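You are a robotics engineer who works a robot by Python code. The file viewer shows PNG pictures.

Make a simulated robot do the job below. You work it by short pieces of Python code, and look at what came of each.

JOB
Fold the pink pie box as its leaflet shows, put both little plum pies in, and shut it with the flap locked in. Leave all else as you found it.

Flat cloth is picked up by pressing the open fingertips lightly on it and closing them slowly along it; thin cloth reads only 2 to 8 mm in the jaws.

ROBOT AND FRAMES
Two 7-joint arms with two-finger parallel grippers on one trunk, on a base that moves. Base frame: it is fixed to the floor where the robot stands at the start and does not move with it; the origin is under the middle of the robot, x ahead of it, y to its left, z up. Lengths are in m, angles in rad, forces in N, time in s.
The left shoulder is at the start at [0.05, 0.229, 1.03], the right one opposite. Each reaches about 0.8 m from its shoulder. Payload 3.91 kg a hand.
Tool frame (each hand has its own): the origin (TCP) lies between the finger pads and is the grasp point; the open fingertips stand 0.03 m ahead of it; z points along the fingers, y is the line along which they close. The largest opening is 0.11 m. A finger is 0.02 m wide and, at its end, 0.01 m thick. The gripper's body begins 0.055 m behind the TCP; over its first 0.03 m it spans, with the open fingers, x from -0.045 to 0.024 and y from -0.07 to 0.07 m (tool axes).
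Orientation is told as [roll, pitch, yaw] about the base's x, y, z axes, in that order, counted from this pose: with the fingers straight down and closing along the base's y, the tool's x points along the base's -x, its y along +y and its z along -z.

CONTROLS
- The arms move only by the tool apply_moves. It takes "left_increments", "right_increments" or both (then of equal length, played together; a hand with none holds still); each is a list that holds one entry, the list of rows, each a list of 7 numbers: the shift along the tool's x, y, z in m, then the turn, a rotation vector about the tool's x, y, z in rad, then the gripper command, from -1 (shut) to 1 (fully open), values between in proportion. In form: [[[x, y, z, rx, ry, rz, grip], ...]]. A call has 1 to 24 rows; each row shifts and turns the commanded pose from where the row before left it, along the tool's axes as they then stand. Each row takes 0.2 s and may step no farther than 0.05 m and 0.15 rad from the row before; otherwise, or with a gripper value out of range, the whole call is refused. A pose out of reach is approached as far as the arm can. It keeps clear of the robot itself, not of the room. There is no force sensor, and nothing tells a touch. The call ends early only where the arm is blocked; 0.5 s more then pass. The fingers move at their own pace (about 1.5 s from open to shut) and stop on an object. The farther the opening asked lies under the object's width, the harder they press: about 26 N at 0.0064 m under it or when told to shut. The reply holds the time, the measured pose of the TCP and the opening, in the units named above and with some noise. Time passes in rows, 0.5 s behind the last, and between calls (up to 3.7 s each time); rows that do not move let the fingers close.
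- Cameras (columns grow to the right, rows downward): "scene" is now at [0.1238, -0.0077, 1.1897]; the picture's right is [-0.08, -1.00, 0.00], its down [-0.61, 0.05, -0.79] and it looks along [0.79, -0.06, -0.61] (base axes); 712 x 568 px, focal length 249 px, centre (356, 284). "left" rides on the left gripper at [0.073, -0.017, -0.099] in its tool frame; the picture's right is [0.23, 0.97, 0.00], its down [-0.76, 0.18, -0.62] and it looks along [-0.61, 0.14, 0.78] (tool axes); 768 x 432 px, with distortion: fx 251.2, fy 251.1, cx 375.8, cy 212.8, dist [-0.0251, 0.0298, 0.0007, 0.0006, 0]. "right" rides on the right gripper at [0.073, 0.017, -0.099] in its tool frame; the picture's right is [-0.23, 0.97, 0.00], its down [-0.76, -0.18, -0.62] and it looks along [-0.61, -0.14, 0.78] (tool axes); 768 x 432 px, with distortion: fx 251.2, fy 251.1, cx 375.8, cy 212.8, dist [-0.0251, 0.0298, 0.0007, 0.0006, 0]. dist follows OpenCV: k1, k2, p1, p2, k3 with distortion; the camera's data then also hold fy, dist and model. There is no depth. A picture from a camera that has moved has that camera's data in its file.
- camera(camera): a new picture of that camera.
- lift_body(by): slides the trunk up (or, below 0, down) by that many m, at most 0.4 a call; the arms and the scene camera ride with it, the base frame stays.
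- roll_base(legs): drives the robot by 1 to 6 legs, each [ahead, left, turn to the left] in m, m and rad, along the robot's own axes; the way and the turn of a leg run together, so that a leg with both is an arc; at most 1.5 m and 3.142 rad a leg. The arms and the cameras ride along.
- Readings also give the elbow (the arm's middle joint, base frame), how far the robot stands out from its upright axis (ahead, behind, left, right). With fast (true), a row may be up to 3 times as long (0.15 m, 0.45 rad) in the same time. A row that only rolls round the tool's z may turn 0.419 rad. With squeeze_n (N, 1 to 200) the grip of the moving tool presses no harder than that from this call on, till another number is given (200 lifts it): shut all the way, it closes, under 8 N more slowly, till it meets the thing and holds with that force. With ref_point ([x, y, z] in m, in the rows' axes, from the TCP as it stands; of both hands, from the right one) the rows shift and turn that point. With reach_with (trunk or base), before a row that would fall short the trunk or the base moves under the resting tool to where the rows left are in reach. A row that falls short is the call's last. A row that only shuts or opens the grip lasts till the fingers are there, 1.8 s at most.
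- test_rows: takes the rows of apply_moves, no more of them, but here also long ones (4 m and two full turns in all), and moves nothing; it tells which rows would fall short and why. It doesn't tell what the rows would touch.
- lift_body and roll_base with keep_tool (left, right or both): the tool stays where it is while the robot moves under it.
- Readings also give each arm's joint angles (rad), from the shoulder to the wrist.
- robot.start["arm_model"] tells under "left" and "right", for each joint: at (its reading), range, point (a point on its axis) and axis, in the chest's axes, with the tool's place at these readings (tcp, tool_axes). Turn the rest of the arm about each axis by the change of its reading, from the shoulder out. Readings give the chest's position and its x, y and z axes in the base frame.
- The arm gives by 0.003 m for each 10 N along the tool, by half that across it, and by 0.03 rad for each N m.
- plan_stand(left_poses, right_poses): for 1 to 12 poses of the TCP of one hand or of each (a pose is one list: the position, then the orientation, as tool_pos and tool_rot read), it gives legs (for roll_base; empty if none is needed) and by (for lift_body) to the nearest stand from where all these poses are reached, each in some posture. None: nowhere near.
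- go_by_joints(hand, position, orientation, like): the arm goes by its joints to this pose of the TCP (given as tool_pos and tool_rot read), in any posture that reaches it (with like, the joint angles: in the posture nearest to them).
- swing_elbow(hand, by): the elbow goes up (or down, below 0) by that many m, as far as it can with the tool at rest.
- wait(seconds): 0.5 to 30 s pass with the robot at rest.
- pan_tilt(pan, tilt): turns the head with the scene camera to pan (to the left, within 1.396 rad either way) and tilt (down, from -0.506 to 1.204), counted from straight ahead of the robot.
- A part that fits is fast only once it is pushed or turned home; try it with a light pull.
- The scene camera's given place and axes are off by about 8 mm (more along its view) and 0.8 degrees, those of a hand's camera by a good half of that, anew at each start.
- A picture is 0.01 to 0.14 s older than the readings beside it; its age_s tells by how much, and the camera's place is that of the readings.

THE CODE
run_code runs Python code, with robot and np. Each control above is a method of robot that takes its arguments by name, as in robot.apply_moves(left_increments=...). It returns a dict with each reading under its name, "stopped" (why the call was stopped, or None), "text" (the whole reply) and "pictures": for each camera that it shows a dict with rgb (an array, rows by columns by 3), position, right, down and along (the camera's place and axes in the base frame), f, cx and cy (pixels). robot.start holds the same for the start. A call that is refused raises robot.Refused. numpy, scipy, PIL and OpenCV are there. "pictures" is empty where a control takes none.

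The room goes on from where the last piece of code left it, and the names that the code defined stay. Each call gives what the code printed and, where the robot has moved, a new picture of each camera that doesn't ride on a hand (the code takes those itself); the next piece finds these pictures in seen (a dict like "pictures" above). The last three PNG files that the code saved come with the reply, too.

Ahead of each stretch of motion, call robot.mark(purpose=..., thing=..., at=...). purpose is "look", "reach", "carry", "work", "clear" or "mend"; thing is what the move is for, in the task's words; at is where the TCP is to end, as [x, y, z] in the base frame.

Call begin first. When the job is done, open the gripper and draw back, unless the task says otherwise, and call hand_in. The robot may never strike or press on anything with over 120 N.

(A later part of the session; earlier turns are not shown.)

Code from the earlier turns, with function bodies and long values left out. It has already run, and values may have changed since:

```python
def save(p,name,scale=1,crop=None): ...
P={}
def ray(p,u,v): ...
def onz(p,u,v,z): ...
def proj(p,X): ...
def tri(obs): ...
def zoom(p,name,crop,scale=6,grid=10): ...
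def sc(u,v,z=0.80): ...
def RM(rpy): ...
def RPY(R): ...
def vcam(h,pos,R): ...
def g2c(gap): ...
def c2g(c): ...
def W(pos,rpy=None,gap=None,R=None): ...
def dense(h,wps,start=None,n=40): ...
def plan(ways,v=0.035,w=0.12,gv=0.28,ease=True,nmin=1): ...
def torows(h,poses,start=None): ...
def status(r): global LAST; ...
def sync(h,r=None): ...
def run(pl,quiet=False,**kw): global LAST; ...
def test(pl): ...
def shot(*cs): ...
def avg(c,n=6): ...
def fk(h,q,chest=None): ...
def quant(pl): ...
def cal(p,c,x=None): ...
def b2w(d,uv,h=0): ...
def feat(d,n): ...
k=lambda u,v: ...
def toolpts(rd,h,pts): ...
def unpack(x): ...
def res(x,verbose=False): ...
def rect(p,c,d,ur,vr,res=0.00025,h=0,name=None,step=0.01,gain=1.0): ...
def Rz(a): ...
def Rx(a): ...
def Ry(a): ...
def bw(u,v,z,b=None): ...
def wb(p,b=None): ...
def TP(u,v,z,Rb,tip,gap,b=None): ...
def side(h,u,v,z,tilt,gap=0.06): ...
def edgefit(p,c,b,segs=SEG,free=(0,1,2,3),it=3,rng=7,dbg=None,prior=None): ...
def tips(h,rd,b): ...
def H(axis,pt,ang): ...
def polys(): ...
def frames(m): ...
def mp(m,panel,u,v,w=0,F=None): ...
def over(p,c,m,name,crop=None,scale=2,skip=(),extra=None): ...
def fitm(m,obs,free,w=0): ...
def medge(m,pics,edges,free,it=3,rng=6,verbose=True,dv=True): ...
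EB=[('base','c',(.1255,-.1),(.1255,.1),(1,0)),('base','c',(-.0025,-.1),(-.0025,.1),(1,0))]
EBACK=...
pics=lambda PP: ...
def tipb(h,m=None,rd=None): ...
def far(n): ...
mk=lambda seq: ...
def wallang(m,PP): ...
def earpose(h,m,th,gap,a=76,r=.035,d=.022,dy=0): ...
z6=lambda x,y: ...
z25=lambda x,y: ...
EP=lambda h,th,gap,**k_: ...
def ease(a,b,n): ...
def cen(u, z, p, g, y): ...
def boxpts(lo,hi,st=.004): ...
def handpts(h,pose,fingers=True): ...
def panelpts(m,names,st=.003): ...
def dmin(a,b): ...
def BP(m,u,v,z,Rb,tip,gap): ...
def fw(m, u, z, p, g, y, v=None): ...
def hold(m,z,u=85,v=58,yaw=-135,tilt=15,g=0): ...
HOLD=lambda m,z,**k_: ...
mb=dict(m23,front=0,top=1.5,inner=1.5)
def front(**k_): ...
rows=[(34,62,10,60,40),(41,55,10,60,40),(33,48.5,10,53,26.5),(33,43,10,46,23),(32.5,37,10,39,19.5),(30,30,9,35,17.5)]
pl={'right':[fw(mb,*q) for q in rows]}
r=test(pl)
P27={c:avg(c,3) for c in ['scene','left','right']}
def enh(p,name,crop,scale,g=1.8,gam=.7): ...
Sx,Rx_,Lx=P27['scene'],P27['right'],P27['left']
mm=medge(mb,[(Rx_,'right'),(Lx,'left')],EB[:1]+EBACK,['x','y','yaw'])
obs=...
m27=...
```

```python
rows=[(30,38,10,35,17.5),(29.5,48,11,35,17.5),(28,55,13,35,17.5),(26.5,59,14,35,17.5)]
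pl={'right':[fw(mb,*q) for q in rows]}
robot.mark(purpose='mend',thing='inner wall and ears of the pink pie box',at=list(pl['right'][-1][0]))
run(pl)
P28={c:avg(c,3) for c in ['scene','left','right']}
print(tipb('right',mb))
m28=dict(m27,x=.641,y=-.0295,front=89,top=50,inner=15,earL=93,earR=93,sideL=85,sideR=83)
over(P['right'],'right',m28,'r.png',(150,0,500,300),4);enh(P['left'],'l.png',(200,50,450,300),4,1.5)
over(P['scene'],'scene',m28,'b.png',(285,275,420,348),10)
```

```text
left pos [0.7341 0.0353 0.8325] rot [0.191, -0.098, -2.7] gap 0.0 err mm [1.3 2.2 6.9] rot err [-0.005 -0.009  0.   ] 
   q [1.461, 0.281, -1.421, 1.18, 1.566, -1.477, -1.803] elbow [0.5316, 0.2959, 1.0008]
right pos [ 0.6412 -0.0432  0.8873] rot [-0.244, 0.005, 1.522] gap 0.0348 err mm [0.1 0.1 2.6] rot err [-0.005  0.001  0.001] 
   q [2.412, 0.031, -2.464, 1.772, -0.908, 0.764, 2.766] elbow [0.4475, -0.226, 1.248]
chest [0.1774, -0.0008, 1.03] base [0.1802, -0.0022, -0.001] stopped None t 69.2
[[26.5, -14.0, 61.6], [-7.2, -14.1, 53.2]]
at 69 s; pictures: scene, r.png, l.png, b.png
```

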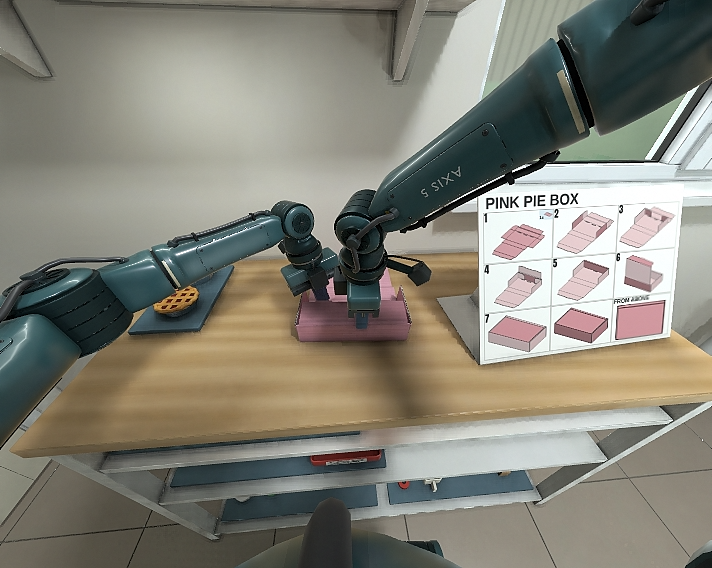

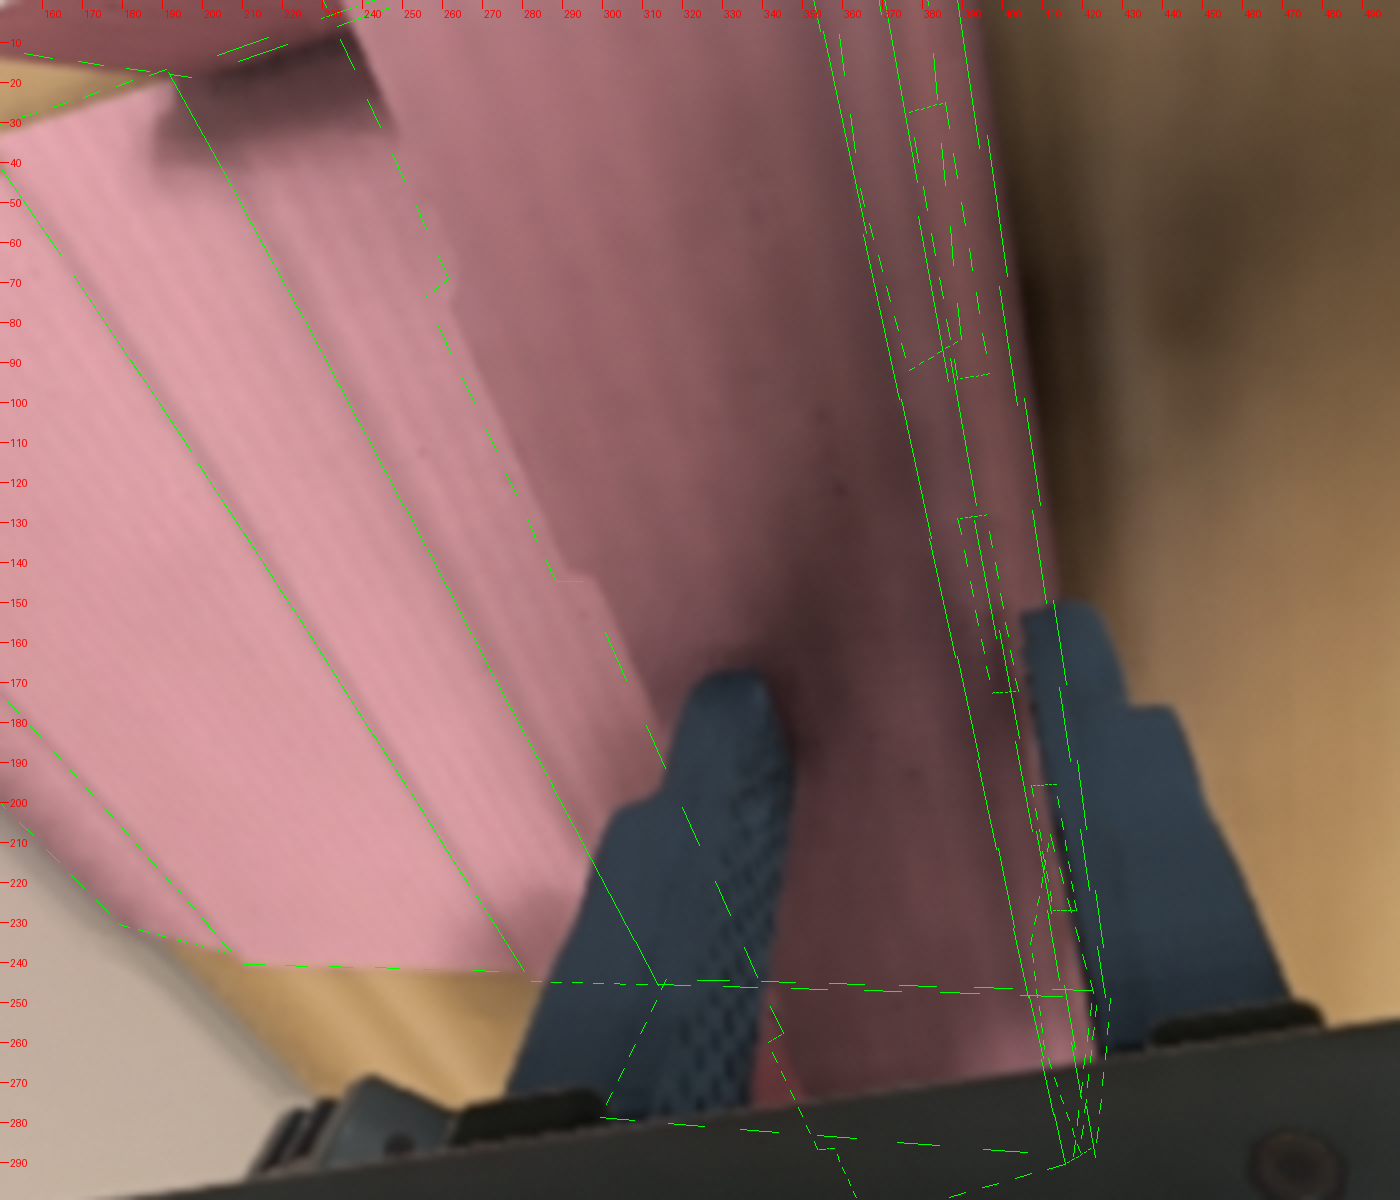

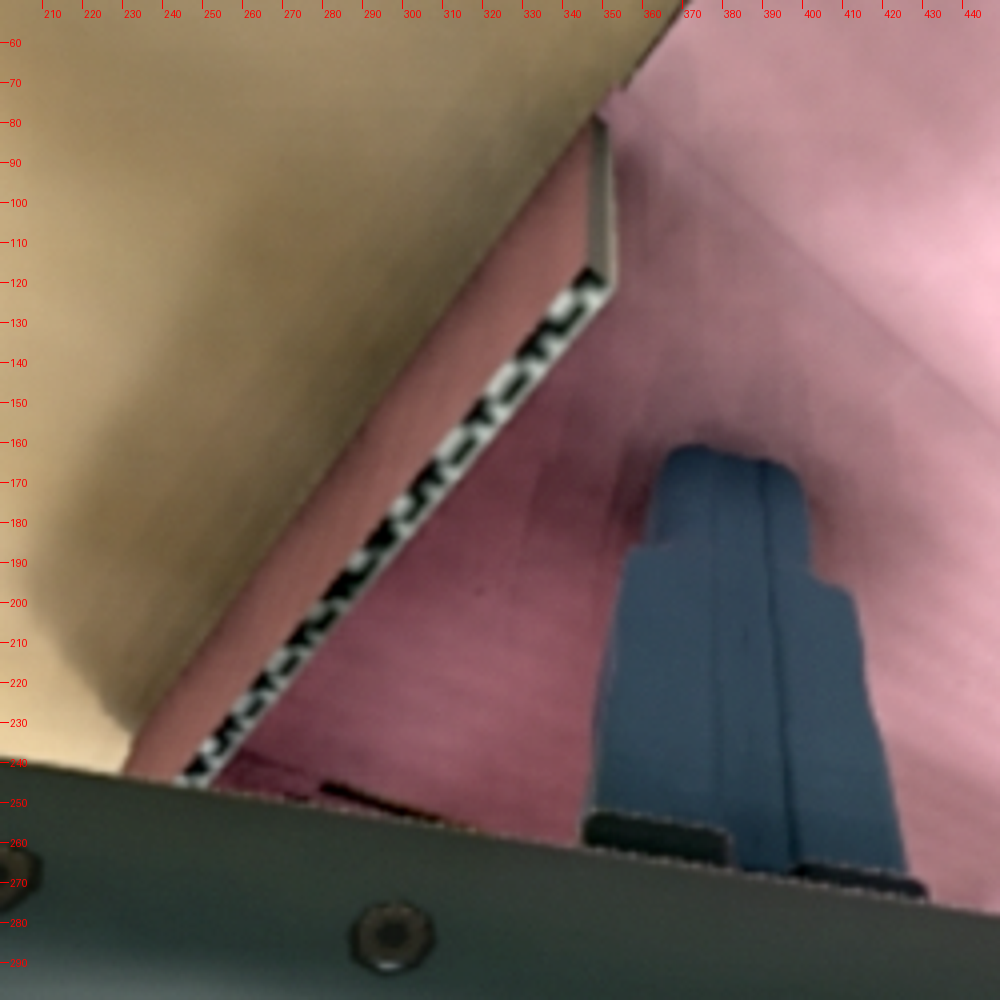

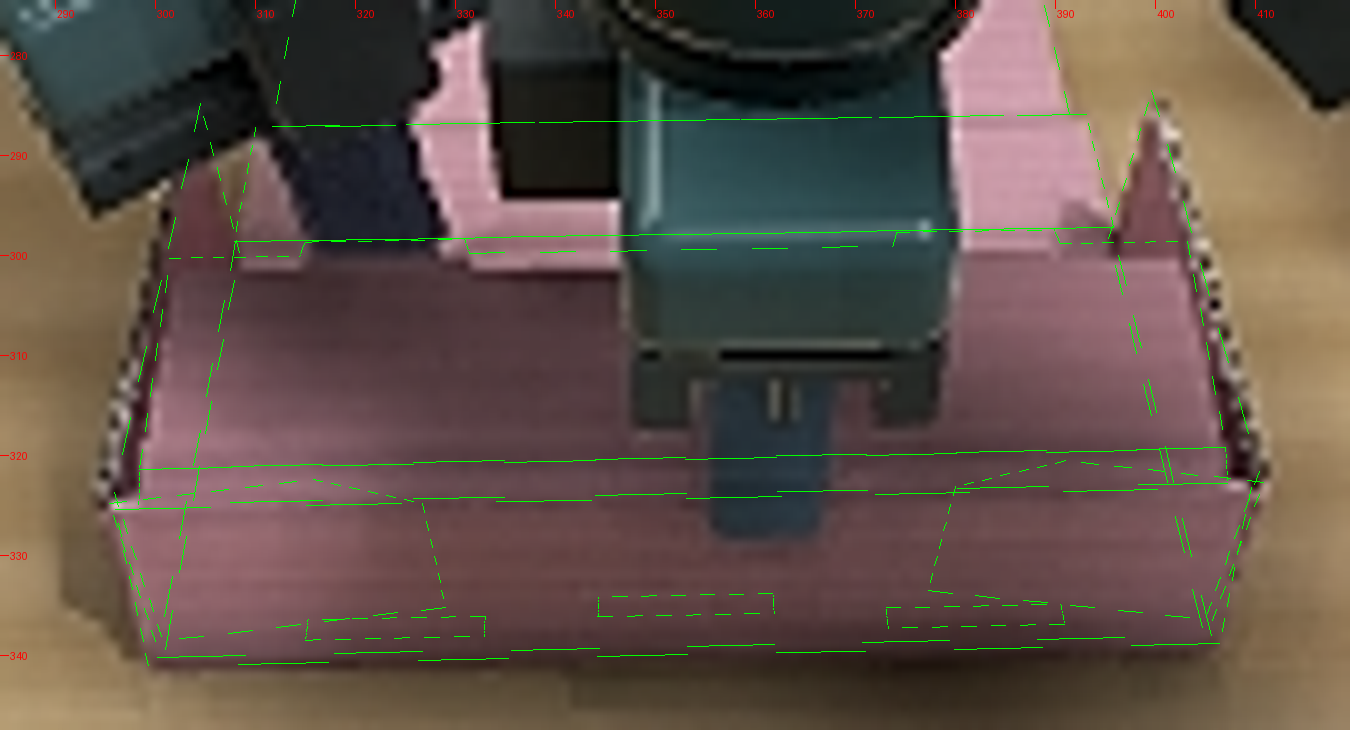

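```python
mb=dict(m28,x=.6408,y=-.0295,yaw=-2.7)
rows=[(26.5,53,13,35,17.5),(28,47,12,35,17.5),(28.5,42,11,35,17.5),(28.5,38,10,35,17.5)]
pl={'right':[fw(mb,*q) for q in rows]}
robot.mark(purpose='work',thing='inner wall of the pink pie box',at=list(pl['right'][-1][0]))
run(pl)
P29={c:avg(c,2) for c in ['scene','left','right']}
print(tipb('right',mb))
m29=dict(mb,front=89,top=70,inner=32,earL=93,earR=93,sideL=85,sideR=83)
over(P['right'],'right',m29,'r.png',(150,0,500,300),4);enh(P['left'],'l.png',(200,50,450,300),4,1.5)
over(P['scene'],'scene',m29,'b.png',(285,275,420,348),10)
```

```text
left pos [0.7341 0.0353 0.8325] rot [0.191, -0.096, -2.7] gap 0.0 err mm [1.3 2.2 6.9] rot err [-0.005 -0.011  0.   ] 
   q [1.461, 0.281, -1.422, 1.18, 1.566, -1.477, -1.803] elbow [0.5316, 0.2959, 1.0008]
right pos [ 0.6472 -0.0437  0.8731] rot [-0.188, -0.003, 1.524] gap 0.0345 err mm [1.  0.1 7.8] rot err [ 0.002 -0.014  0.   ] 
   q [2.342, 0.045, -2.459, 1.717, -0.881, 0.794, 2.712] elbow [0.4624, -0.2306, 1.2369]
chest [0.177, -0.0009, 1.0303] base [0.1801, -0.0023, -0.001] stopped None t 70.3
[[29.6, -13.8, 46.1], [-4.3, -13.8, 39.6]]
at 70 s; pictures: scene, r.png, l.png, b.png
```

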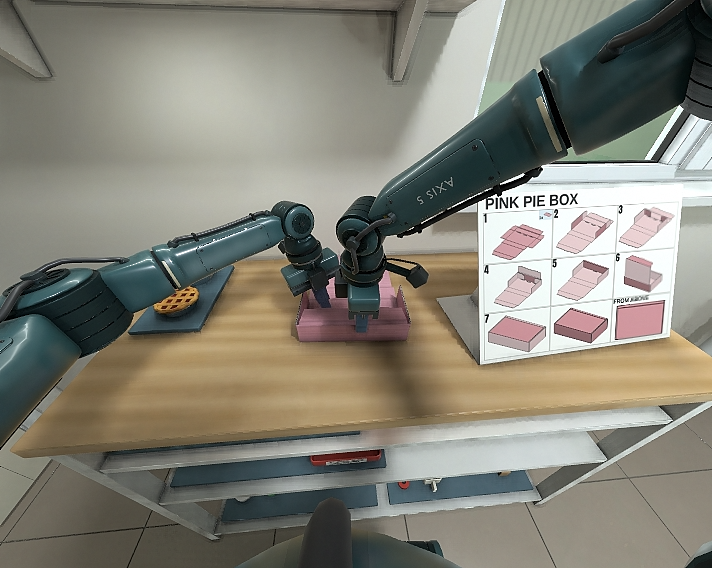

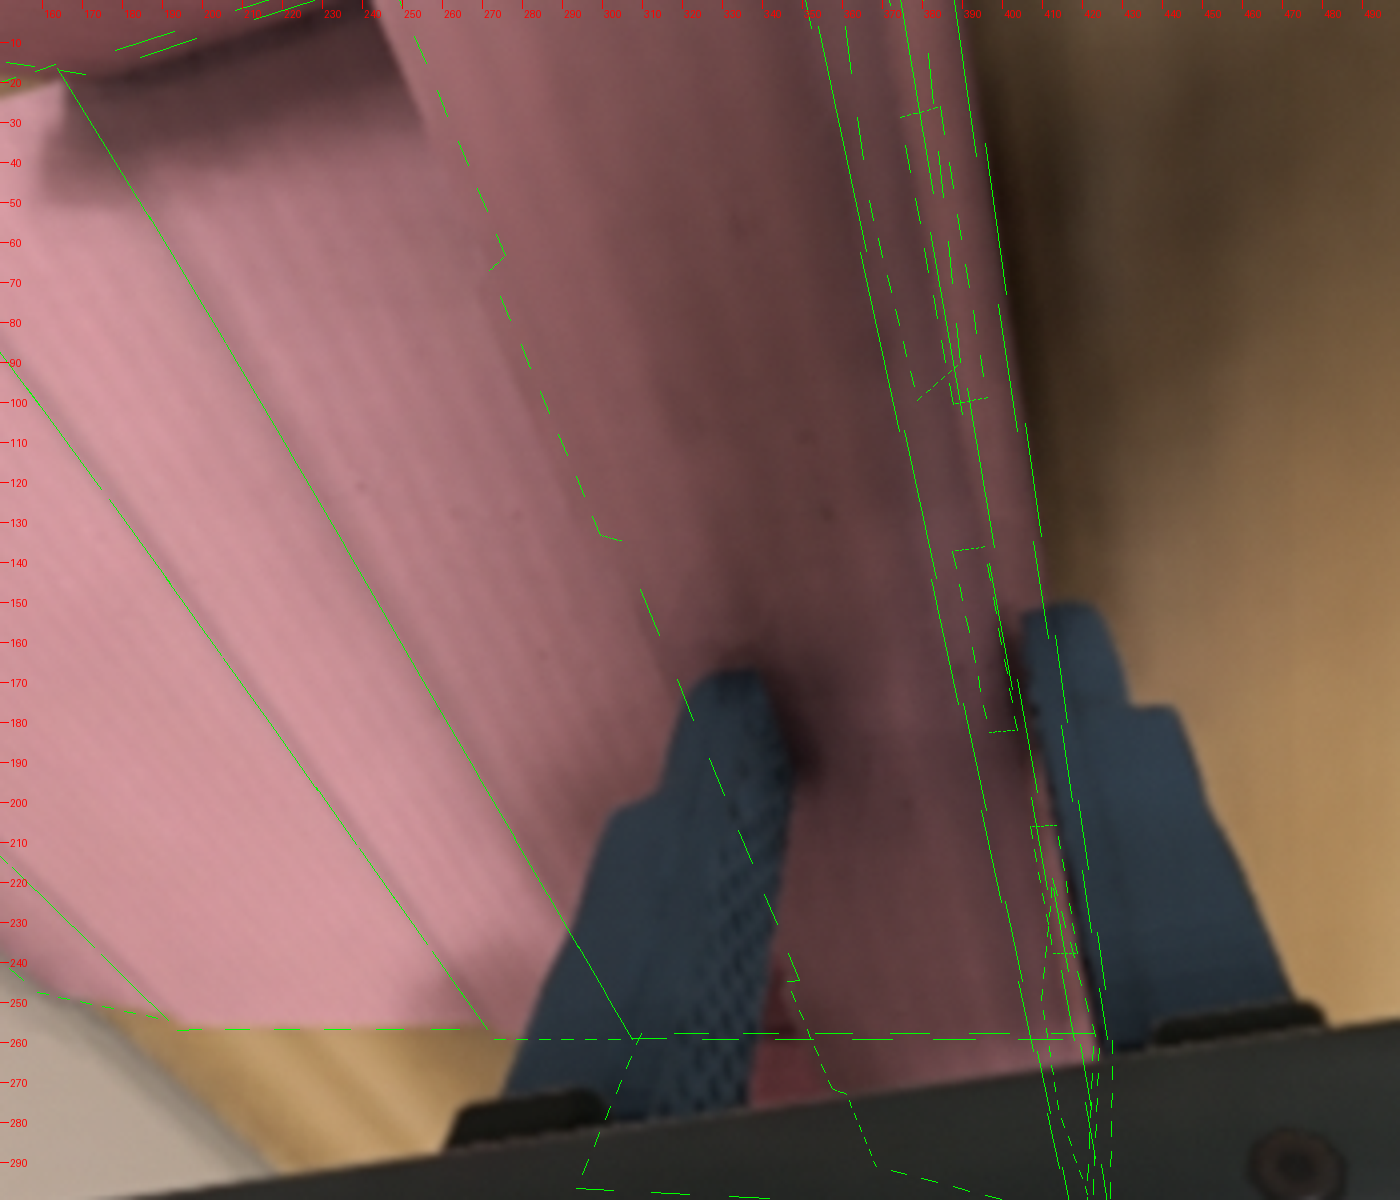

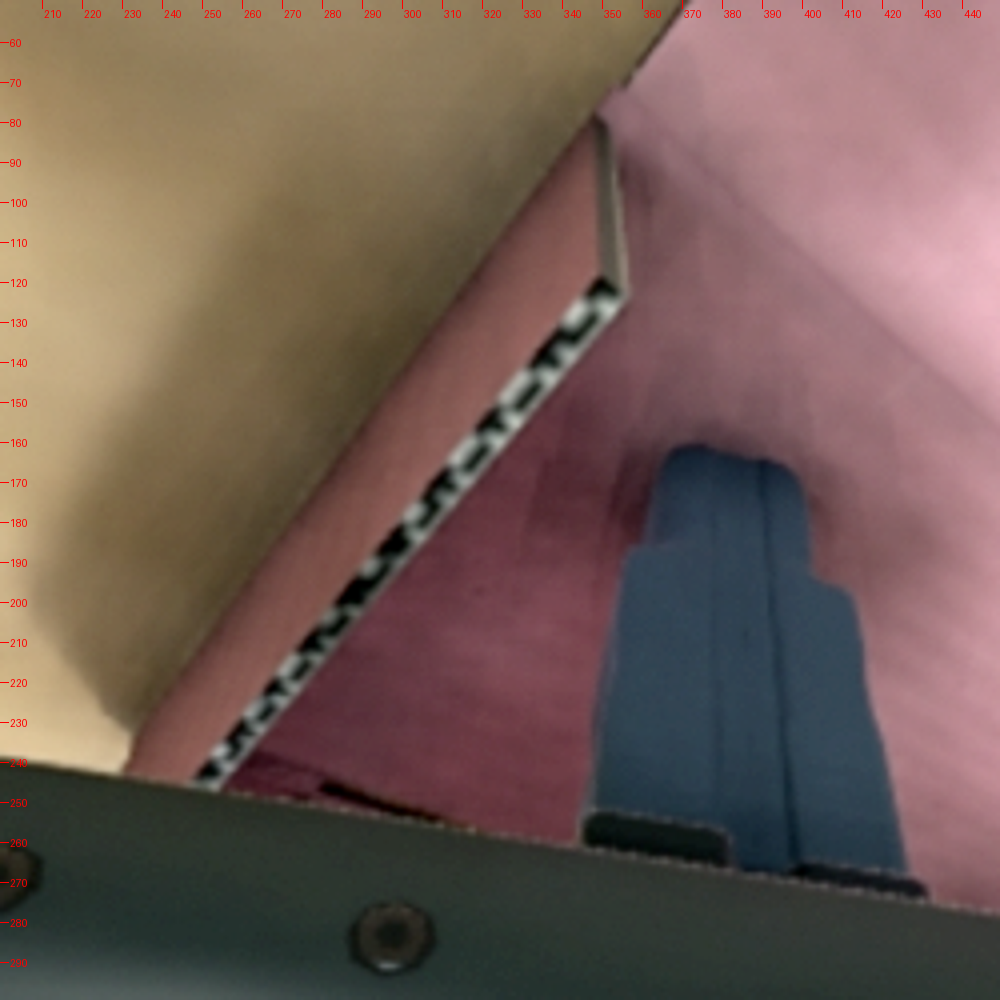

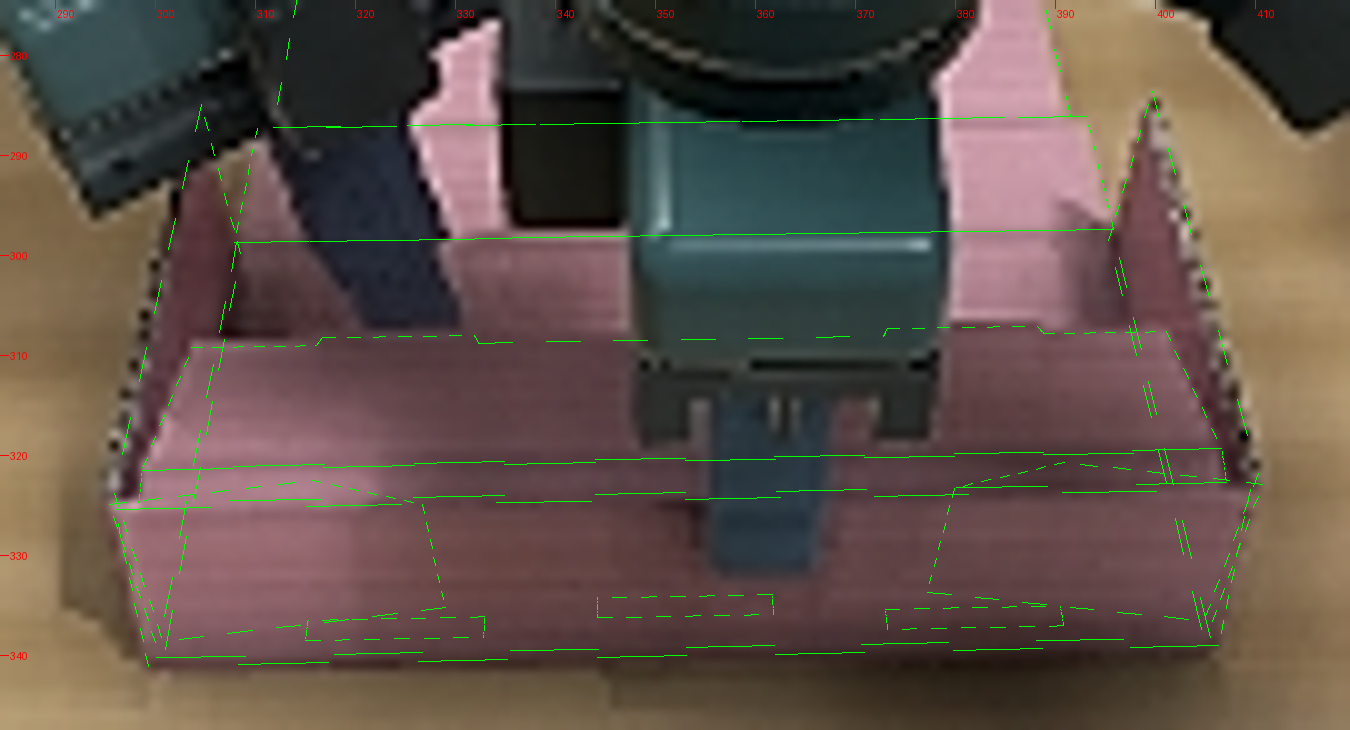

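```python
rows=[(28,33,10,35,17.5),(27,28,9,35,17.5),(24.5,23,8,31,15.5)]
pl={'right':[fw(mb,*q) for q in rows]}
run(pl)
P30={c:avg(c,2) for c in ['scene','left','right']}
print(tipb('right',mb))
m30=dict(mb,front=89,top=78,inner=52,earL=92,earR=92,sideL=87,sideR=86)
over(P['right'],'right',m30,'r.png',(150,0,500,300),4);enh(P['left'],'l.png',(200,50,450,300),4,1.5)
over(P['scene'],'scene',m30,'b.png',(285,275,420,348),10)
```

```text
left pos [0.7341 0.0353 0.8325] rot [0.193, -0.098, -2.7] gap 0.0 err mm [1.3 2.2 6.9] rot err [-0.007 -0.01   0.001] 
   q [1.461, 0.281, -1.421, 1.18, 1.566, -1.477, -1.803] elbow [0.5316, 0.2959, 1.0008]
right pos [ 0.6466 -0.0429  0.8571] rot [-0.146, -0.003, 1.523] gap 0.0315 err mm [1.5 0.8 5.7] rot err [ 0.003 -0.007 -0.001] 
   q [2.295, 0.044, -2.461, 1.693, -0.869, 0.805, 2.69] elbow [0.4696, -0.2304, 1.2246]
chest [0.1773, -0.0007, 1.0301] base [0.1802, -0.0022, -0.001] stopped None t 71.4
[[26.4, -13.0, 28.9], [-4.8, -13.0, 24.3]]
at 71 s; pictures: scene, r.png, l.png, b.png
```

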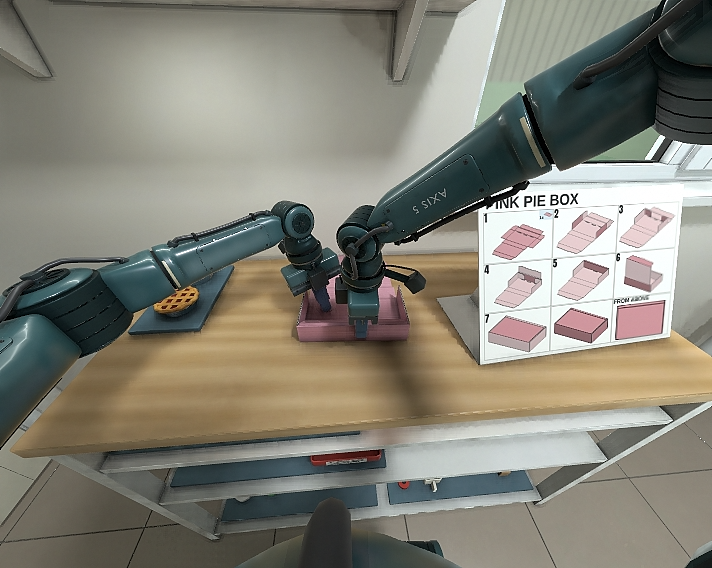

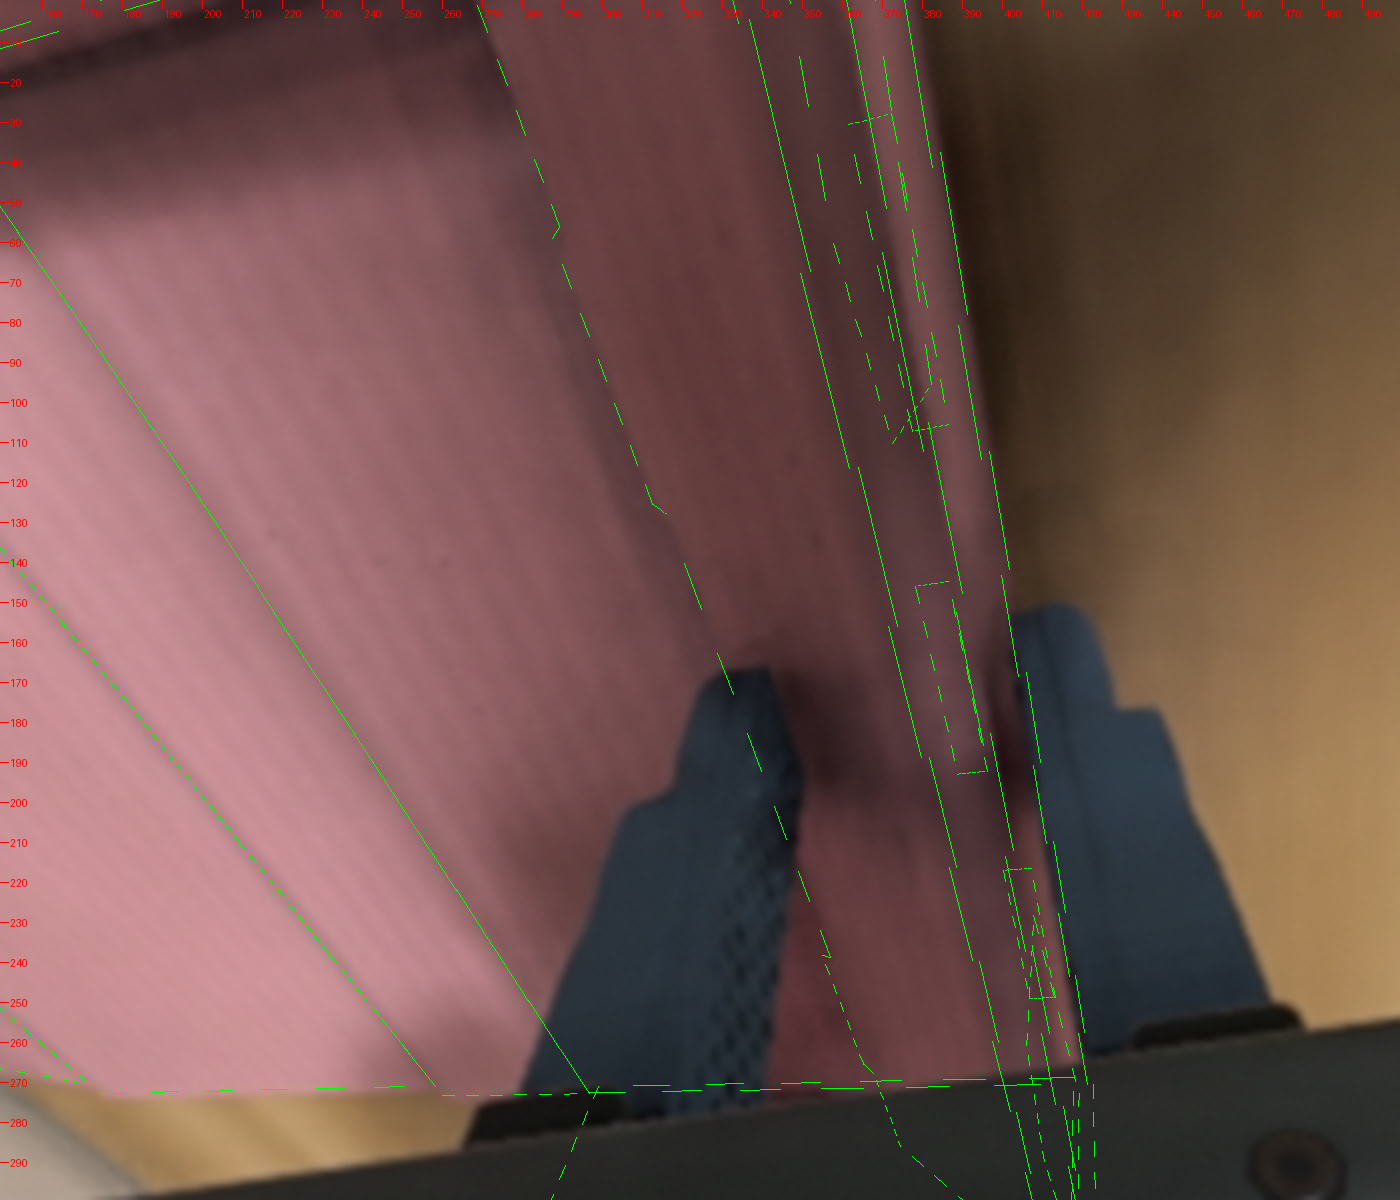

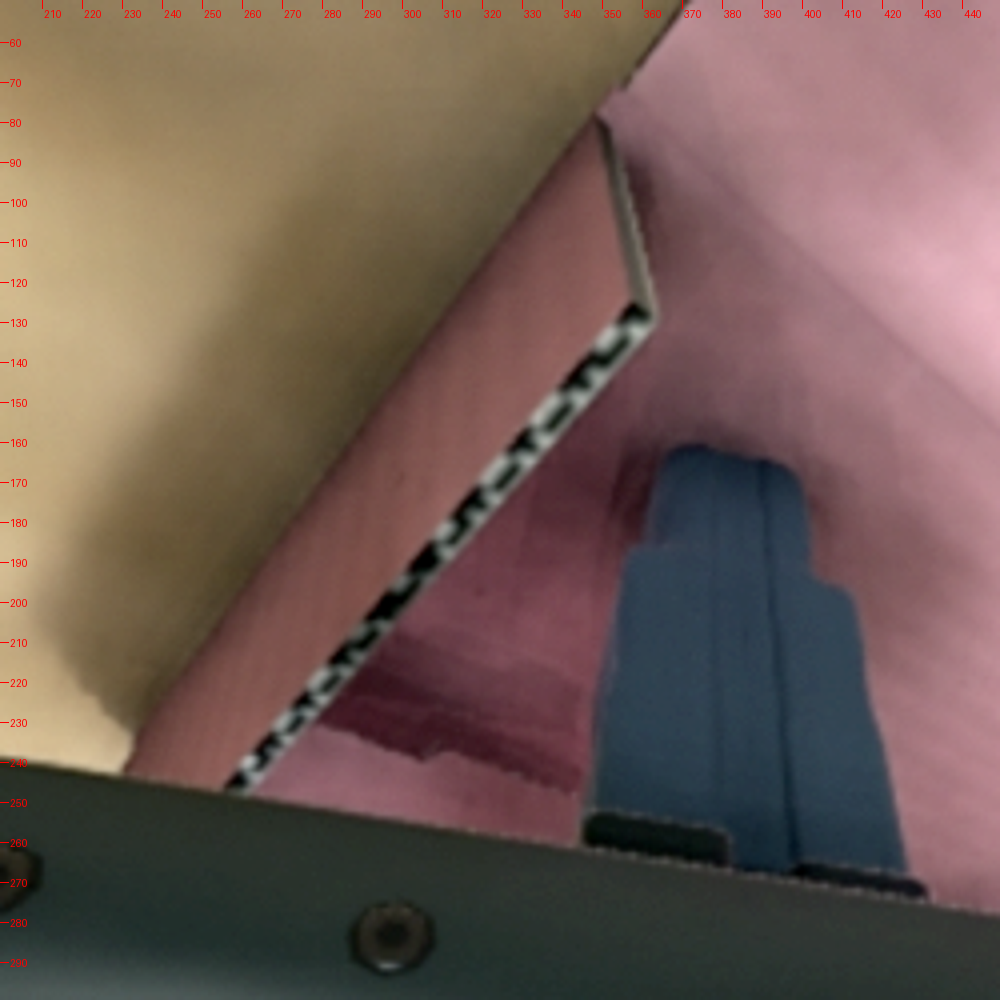

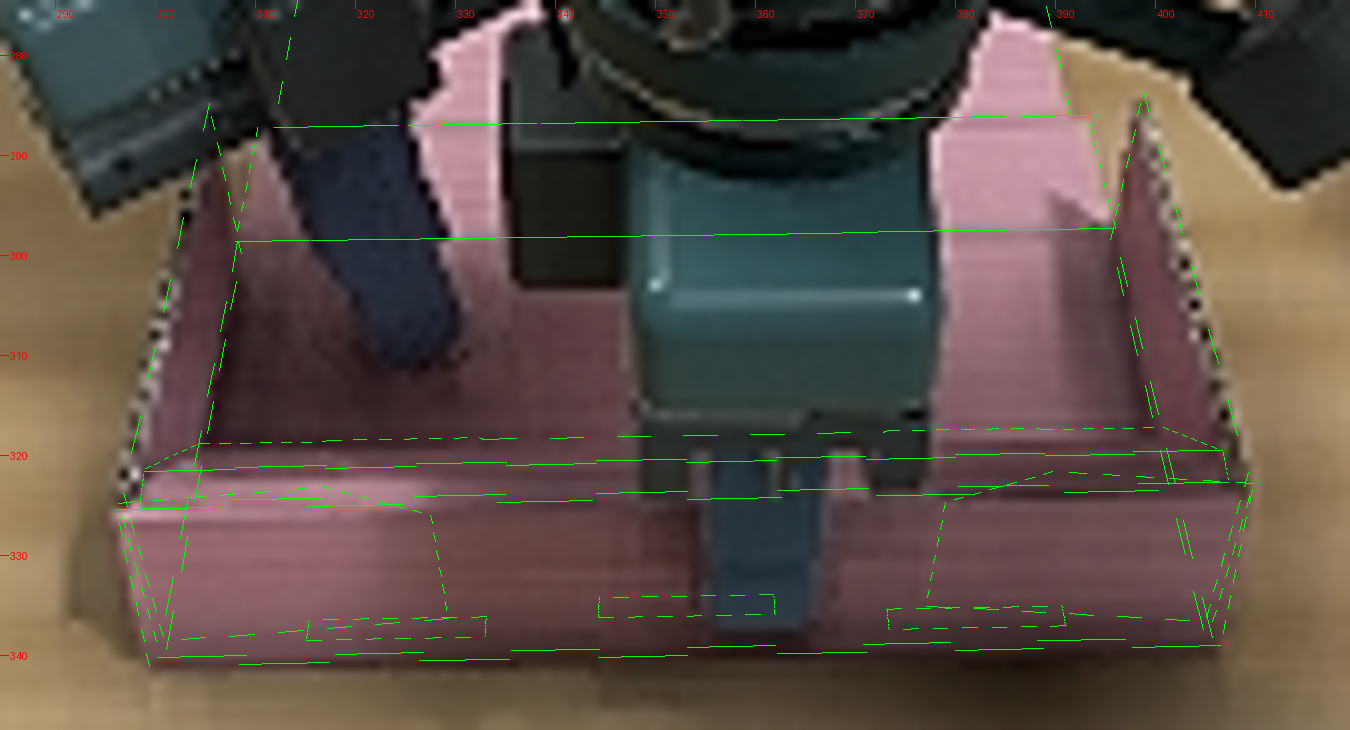

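```python
rows=[(20,18.5,6,25.5,12.75),(14.5,15.5,4,19.5,9.75),(9,14.5,2,13.5,6.75),(.7,14.5,0,7,0)]
pl={'right':[fw(mb,*q) for q in rows]}
pl['right'].append((*pl['right'][-1][:2],-1.0))
run(pl)
P31={c:avg(c,2) for c in ['scene','left','right']}
print(tipb('right',mb))
m31=dict(mb,front=90,top=90,inner=90,earL=90,earR=90,sideL=89,sideR=89)
over(P['right'],'right',m31,'r.png',(200,0,500,300),4);enh(P['left'],'l.png',(200,150,450,300),6,1.8)
over(P['scene'],'scene',m31,'b.png',(285,275,420,348),10)
```

```text
left pos [0.7341 0.0353 0.8325] rot [0.193, -0.096, -2.7] gap 0.0 err mm [1.3 2.2 6.9] rot err [-0.006 -0.012  0.   ] 
   q [1.461, 0.281, -1.421, 1.18, 1.566, -1.477, -1.803] elbow [0.5316, 0.2959, 1.0008]
right pos [ 0.6443 -0.0435  0.8543] rot [-0.025, 0.001, 1.528] gap 0.018 err mm [3.5 0.  9. ] rot err [-0.002 -0.025  0.004] 
   q [2.222, 0.075, -2.416, 1.604, -0.792, 0.934, 2.585] elbow [0.4826, -0.2373, 1.2075]
chest [0.1771, -0.0007, 1.0302] base [0.1802, -0.0022, -0.001] stopped None t 72.7
[[13.9, -13.8, 23.7], [-4.1, -13.9, 23.3]]
at 73 s; pictures: scene, r.png, l.png, b.png
```

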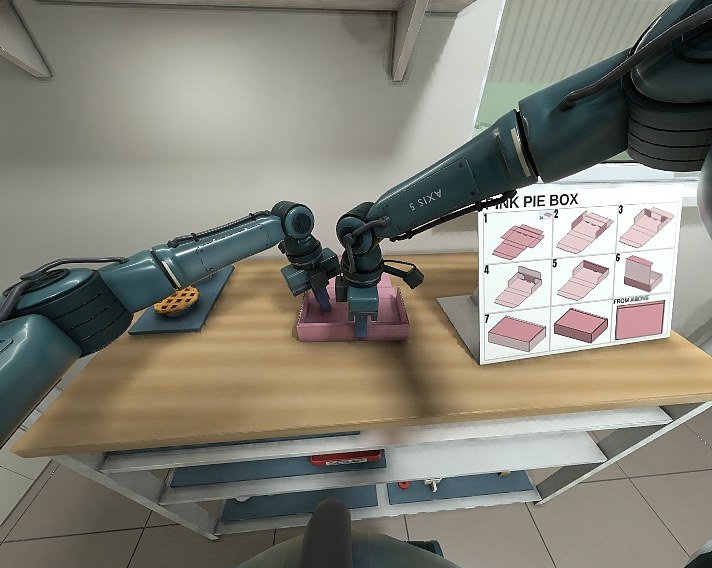

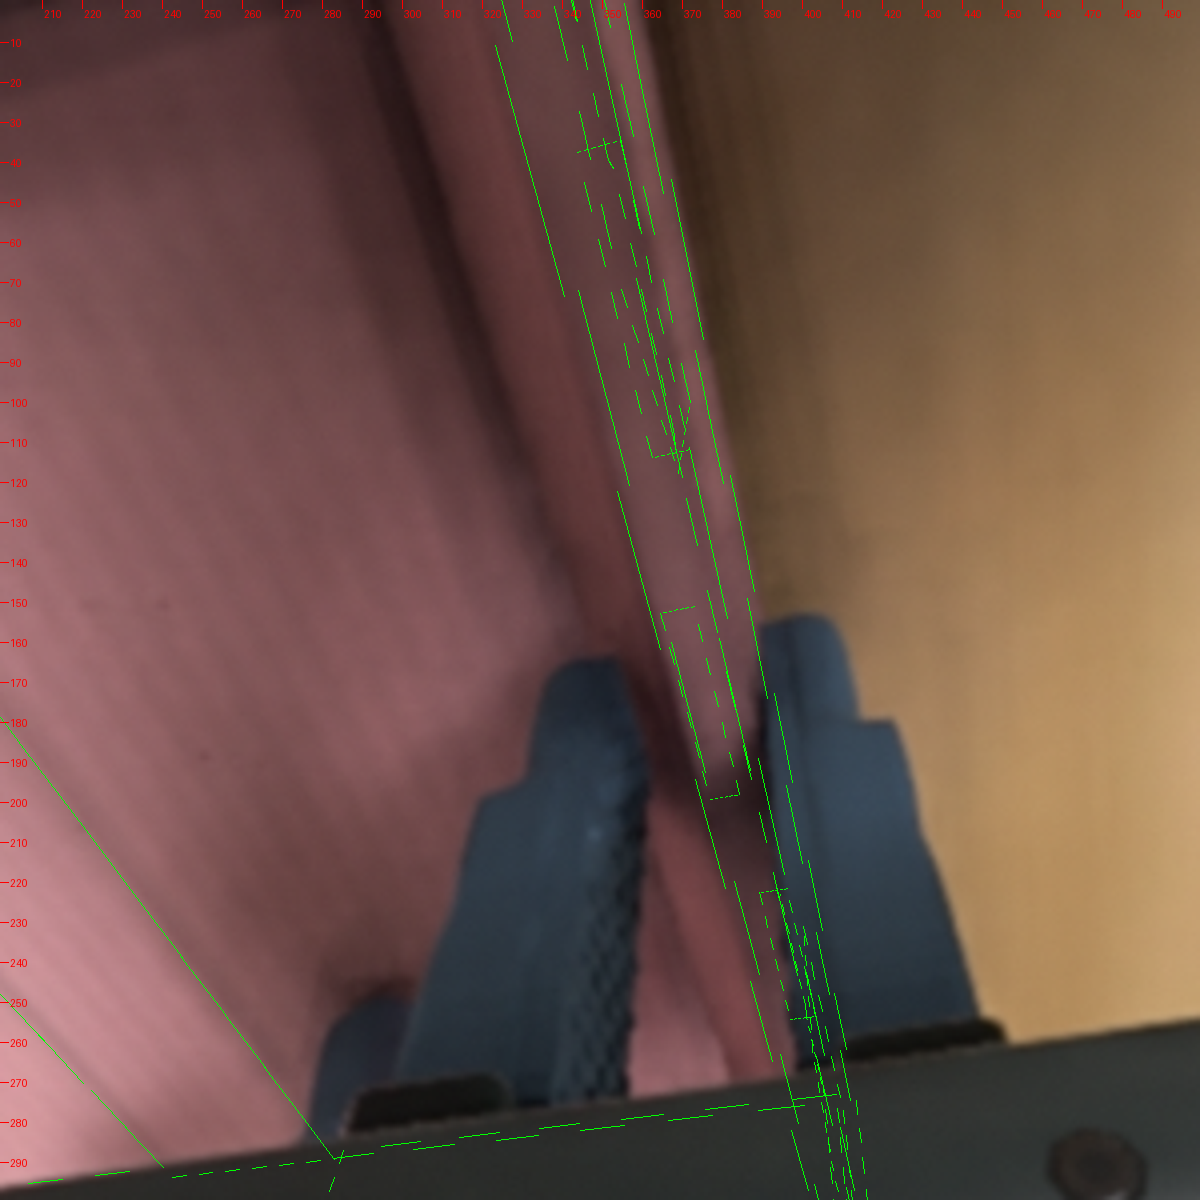

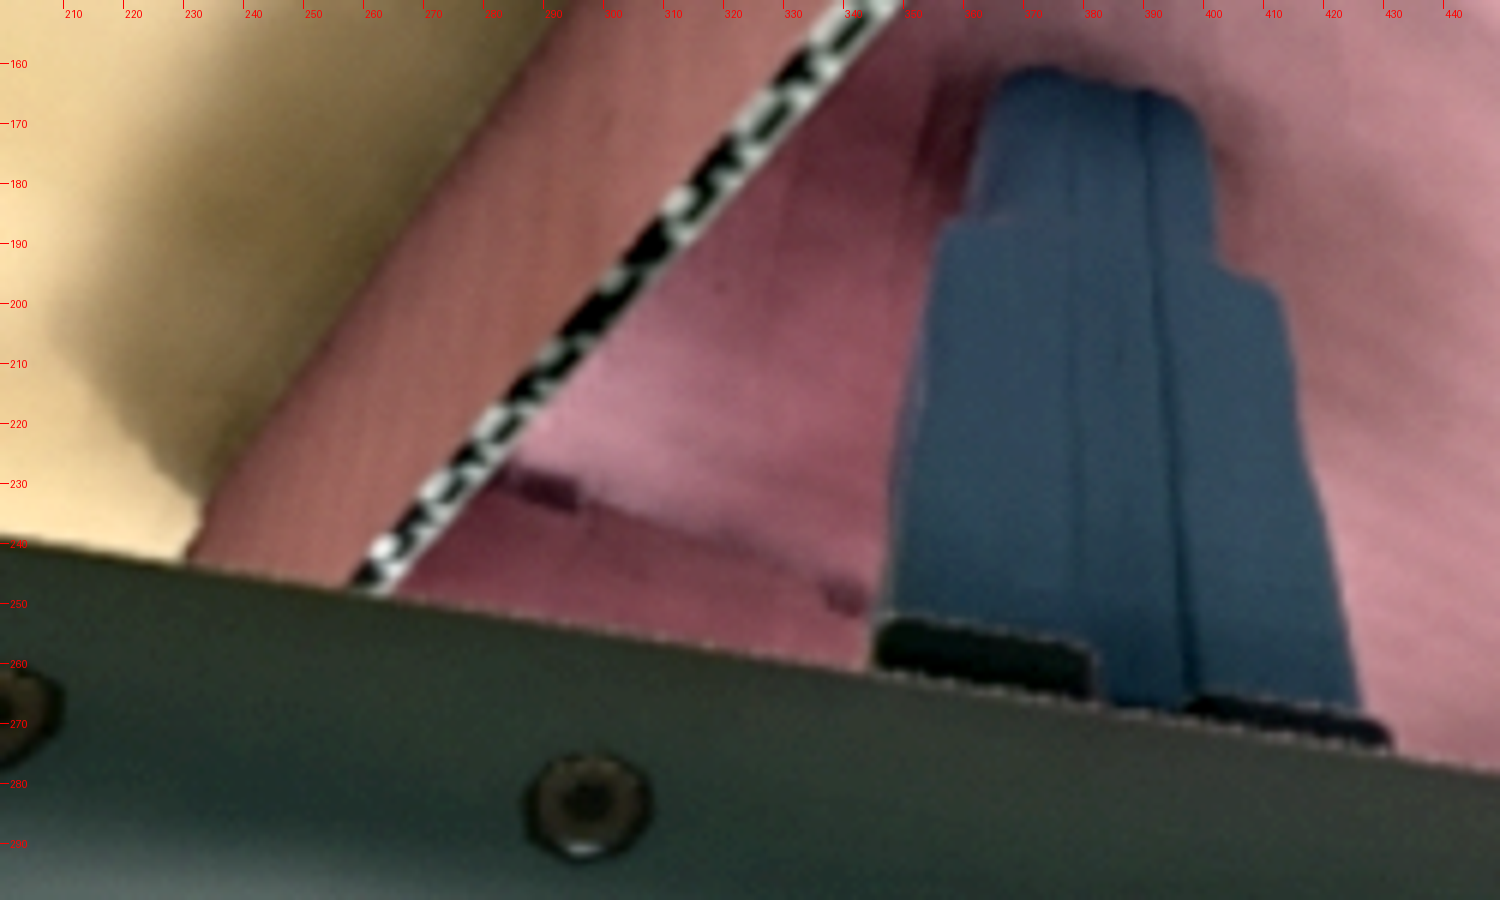

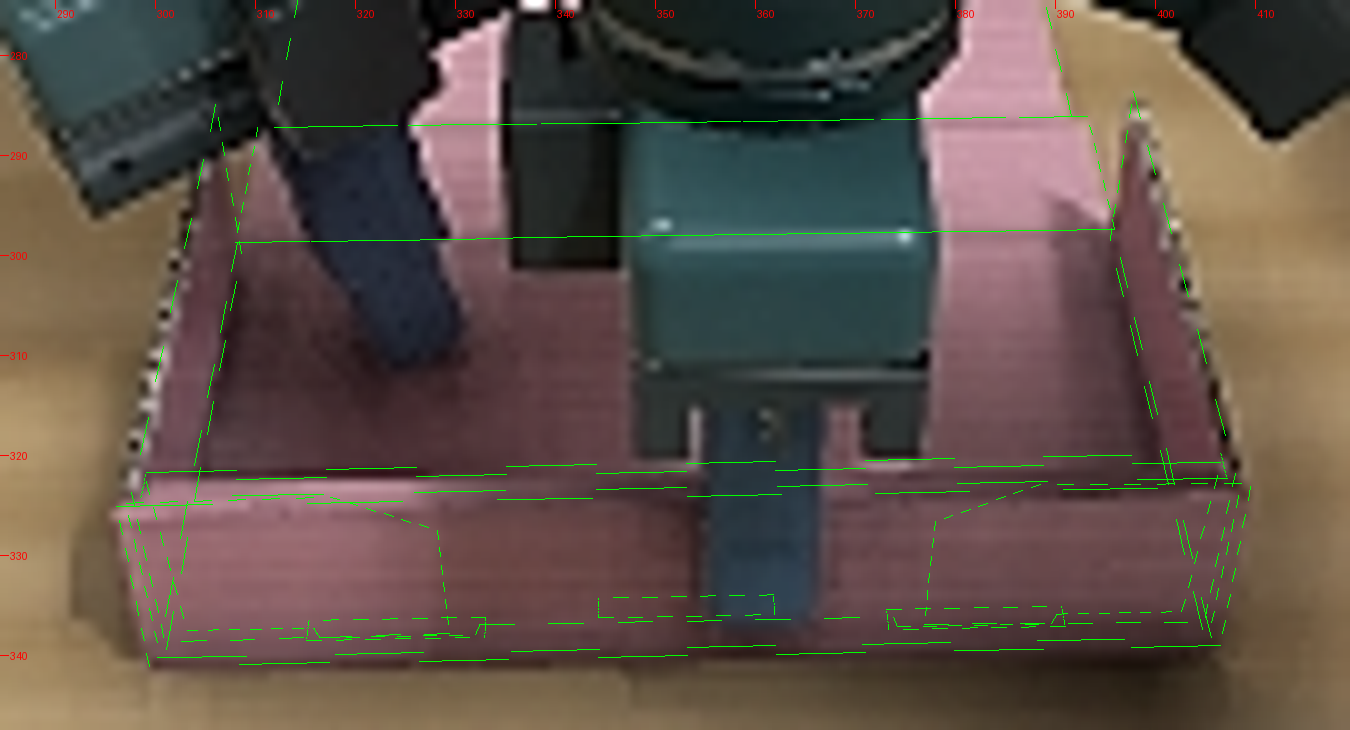

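```python
pl={'right':[(*fw(mb,1.5,z,0,7,0)[:2],-1.0) for z in (19,23,24,24)]}
run(pl)
P32={c:avg(c,2) for c in ['scene','left','right']}
print(tipb('right',mb))
over(P['right'],'right',m31,'r.png',(200,0,500,300),4);enh(P['left'],'l.png',(200,150,450,300),6,1.8)
over(P['scene'],'scene',m31,'b.png',(285,275,420,348),10)
```

```text
left pos [0.7339 0.0352 0.8329] rot [0.191, -0.099, -2.7] gap 0.0 err mm [1.1 2.1 7.3] rot err [-0.006 -0.008  0.   ] 
   q [1.463, 0.281, -1.421, 1.18, 1.567, -1.48, -1.803] elbow [0.532, 0.2949, 1.002]
right pos [ 0.6433 -0.0426  0.8558] rot [-0.016, -0.001, 1.528] gap 0.0169 err mm [1.7 1.  1. ] rot err [ 0.    -0.016  0.004] 
   q [2.222, 0.08, -2.409, 1.599, -0.782, 0.949, 2.576] elbow [0.4829, -0.2447, 1.2076]
chest [0.1776, -0.0006, 1.0301] base [0.1801, -0.0022, -0.001] stopped None t 73.6
[[12.0, -12.9, 25.1], [-4.9, -13.0, 24.9]]
at 74 s; pictures: scene, r.png, l.png, b.png
```

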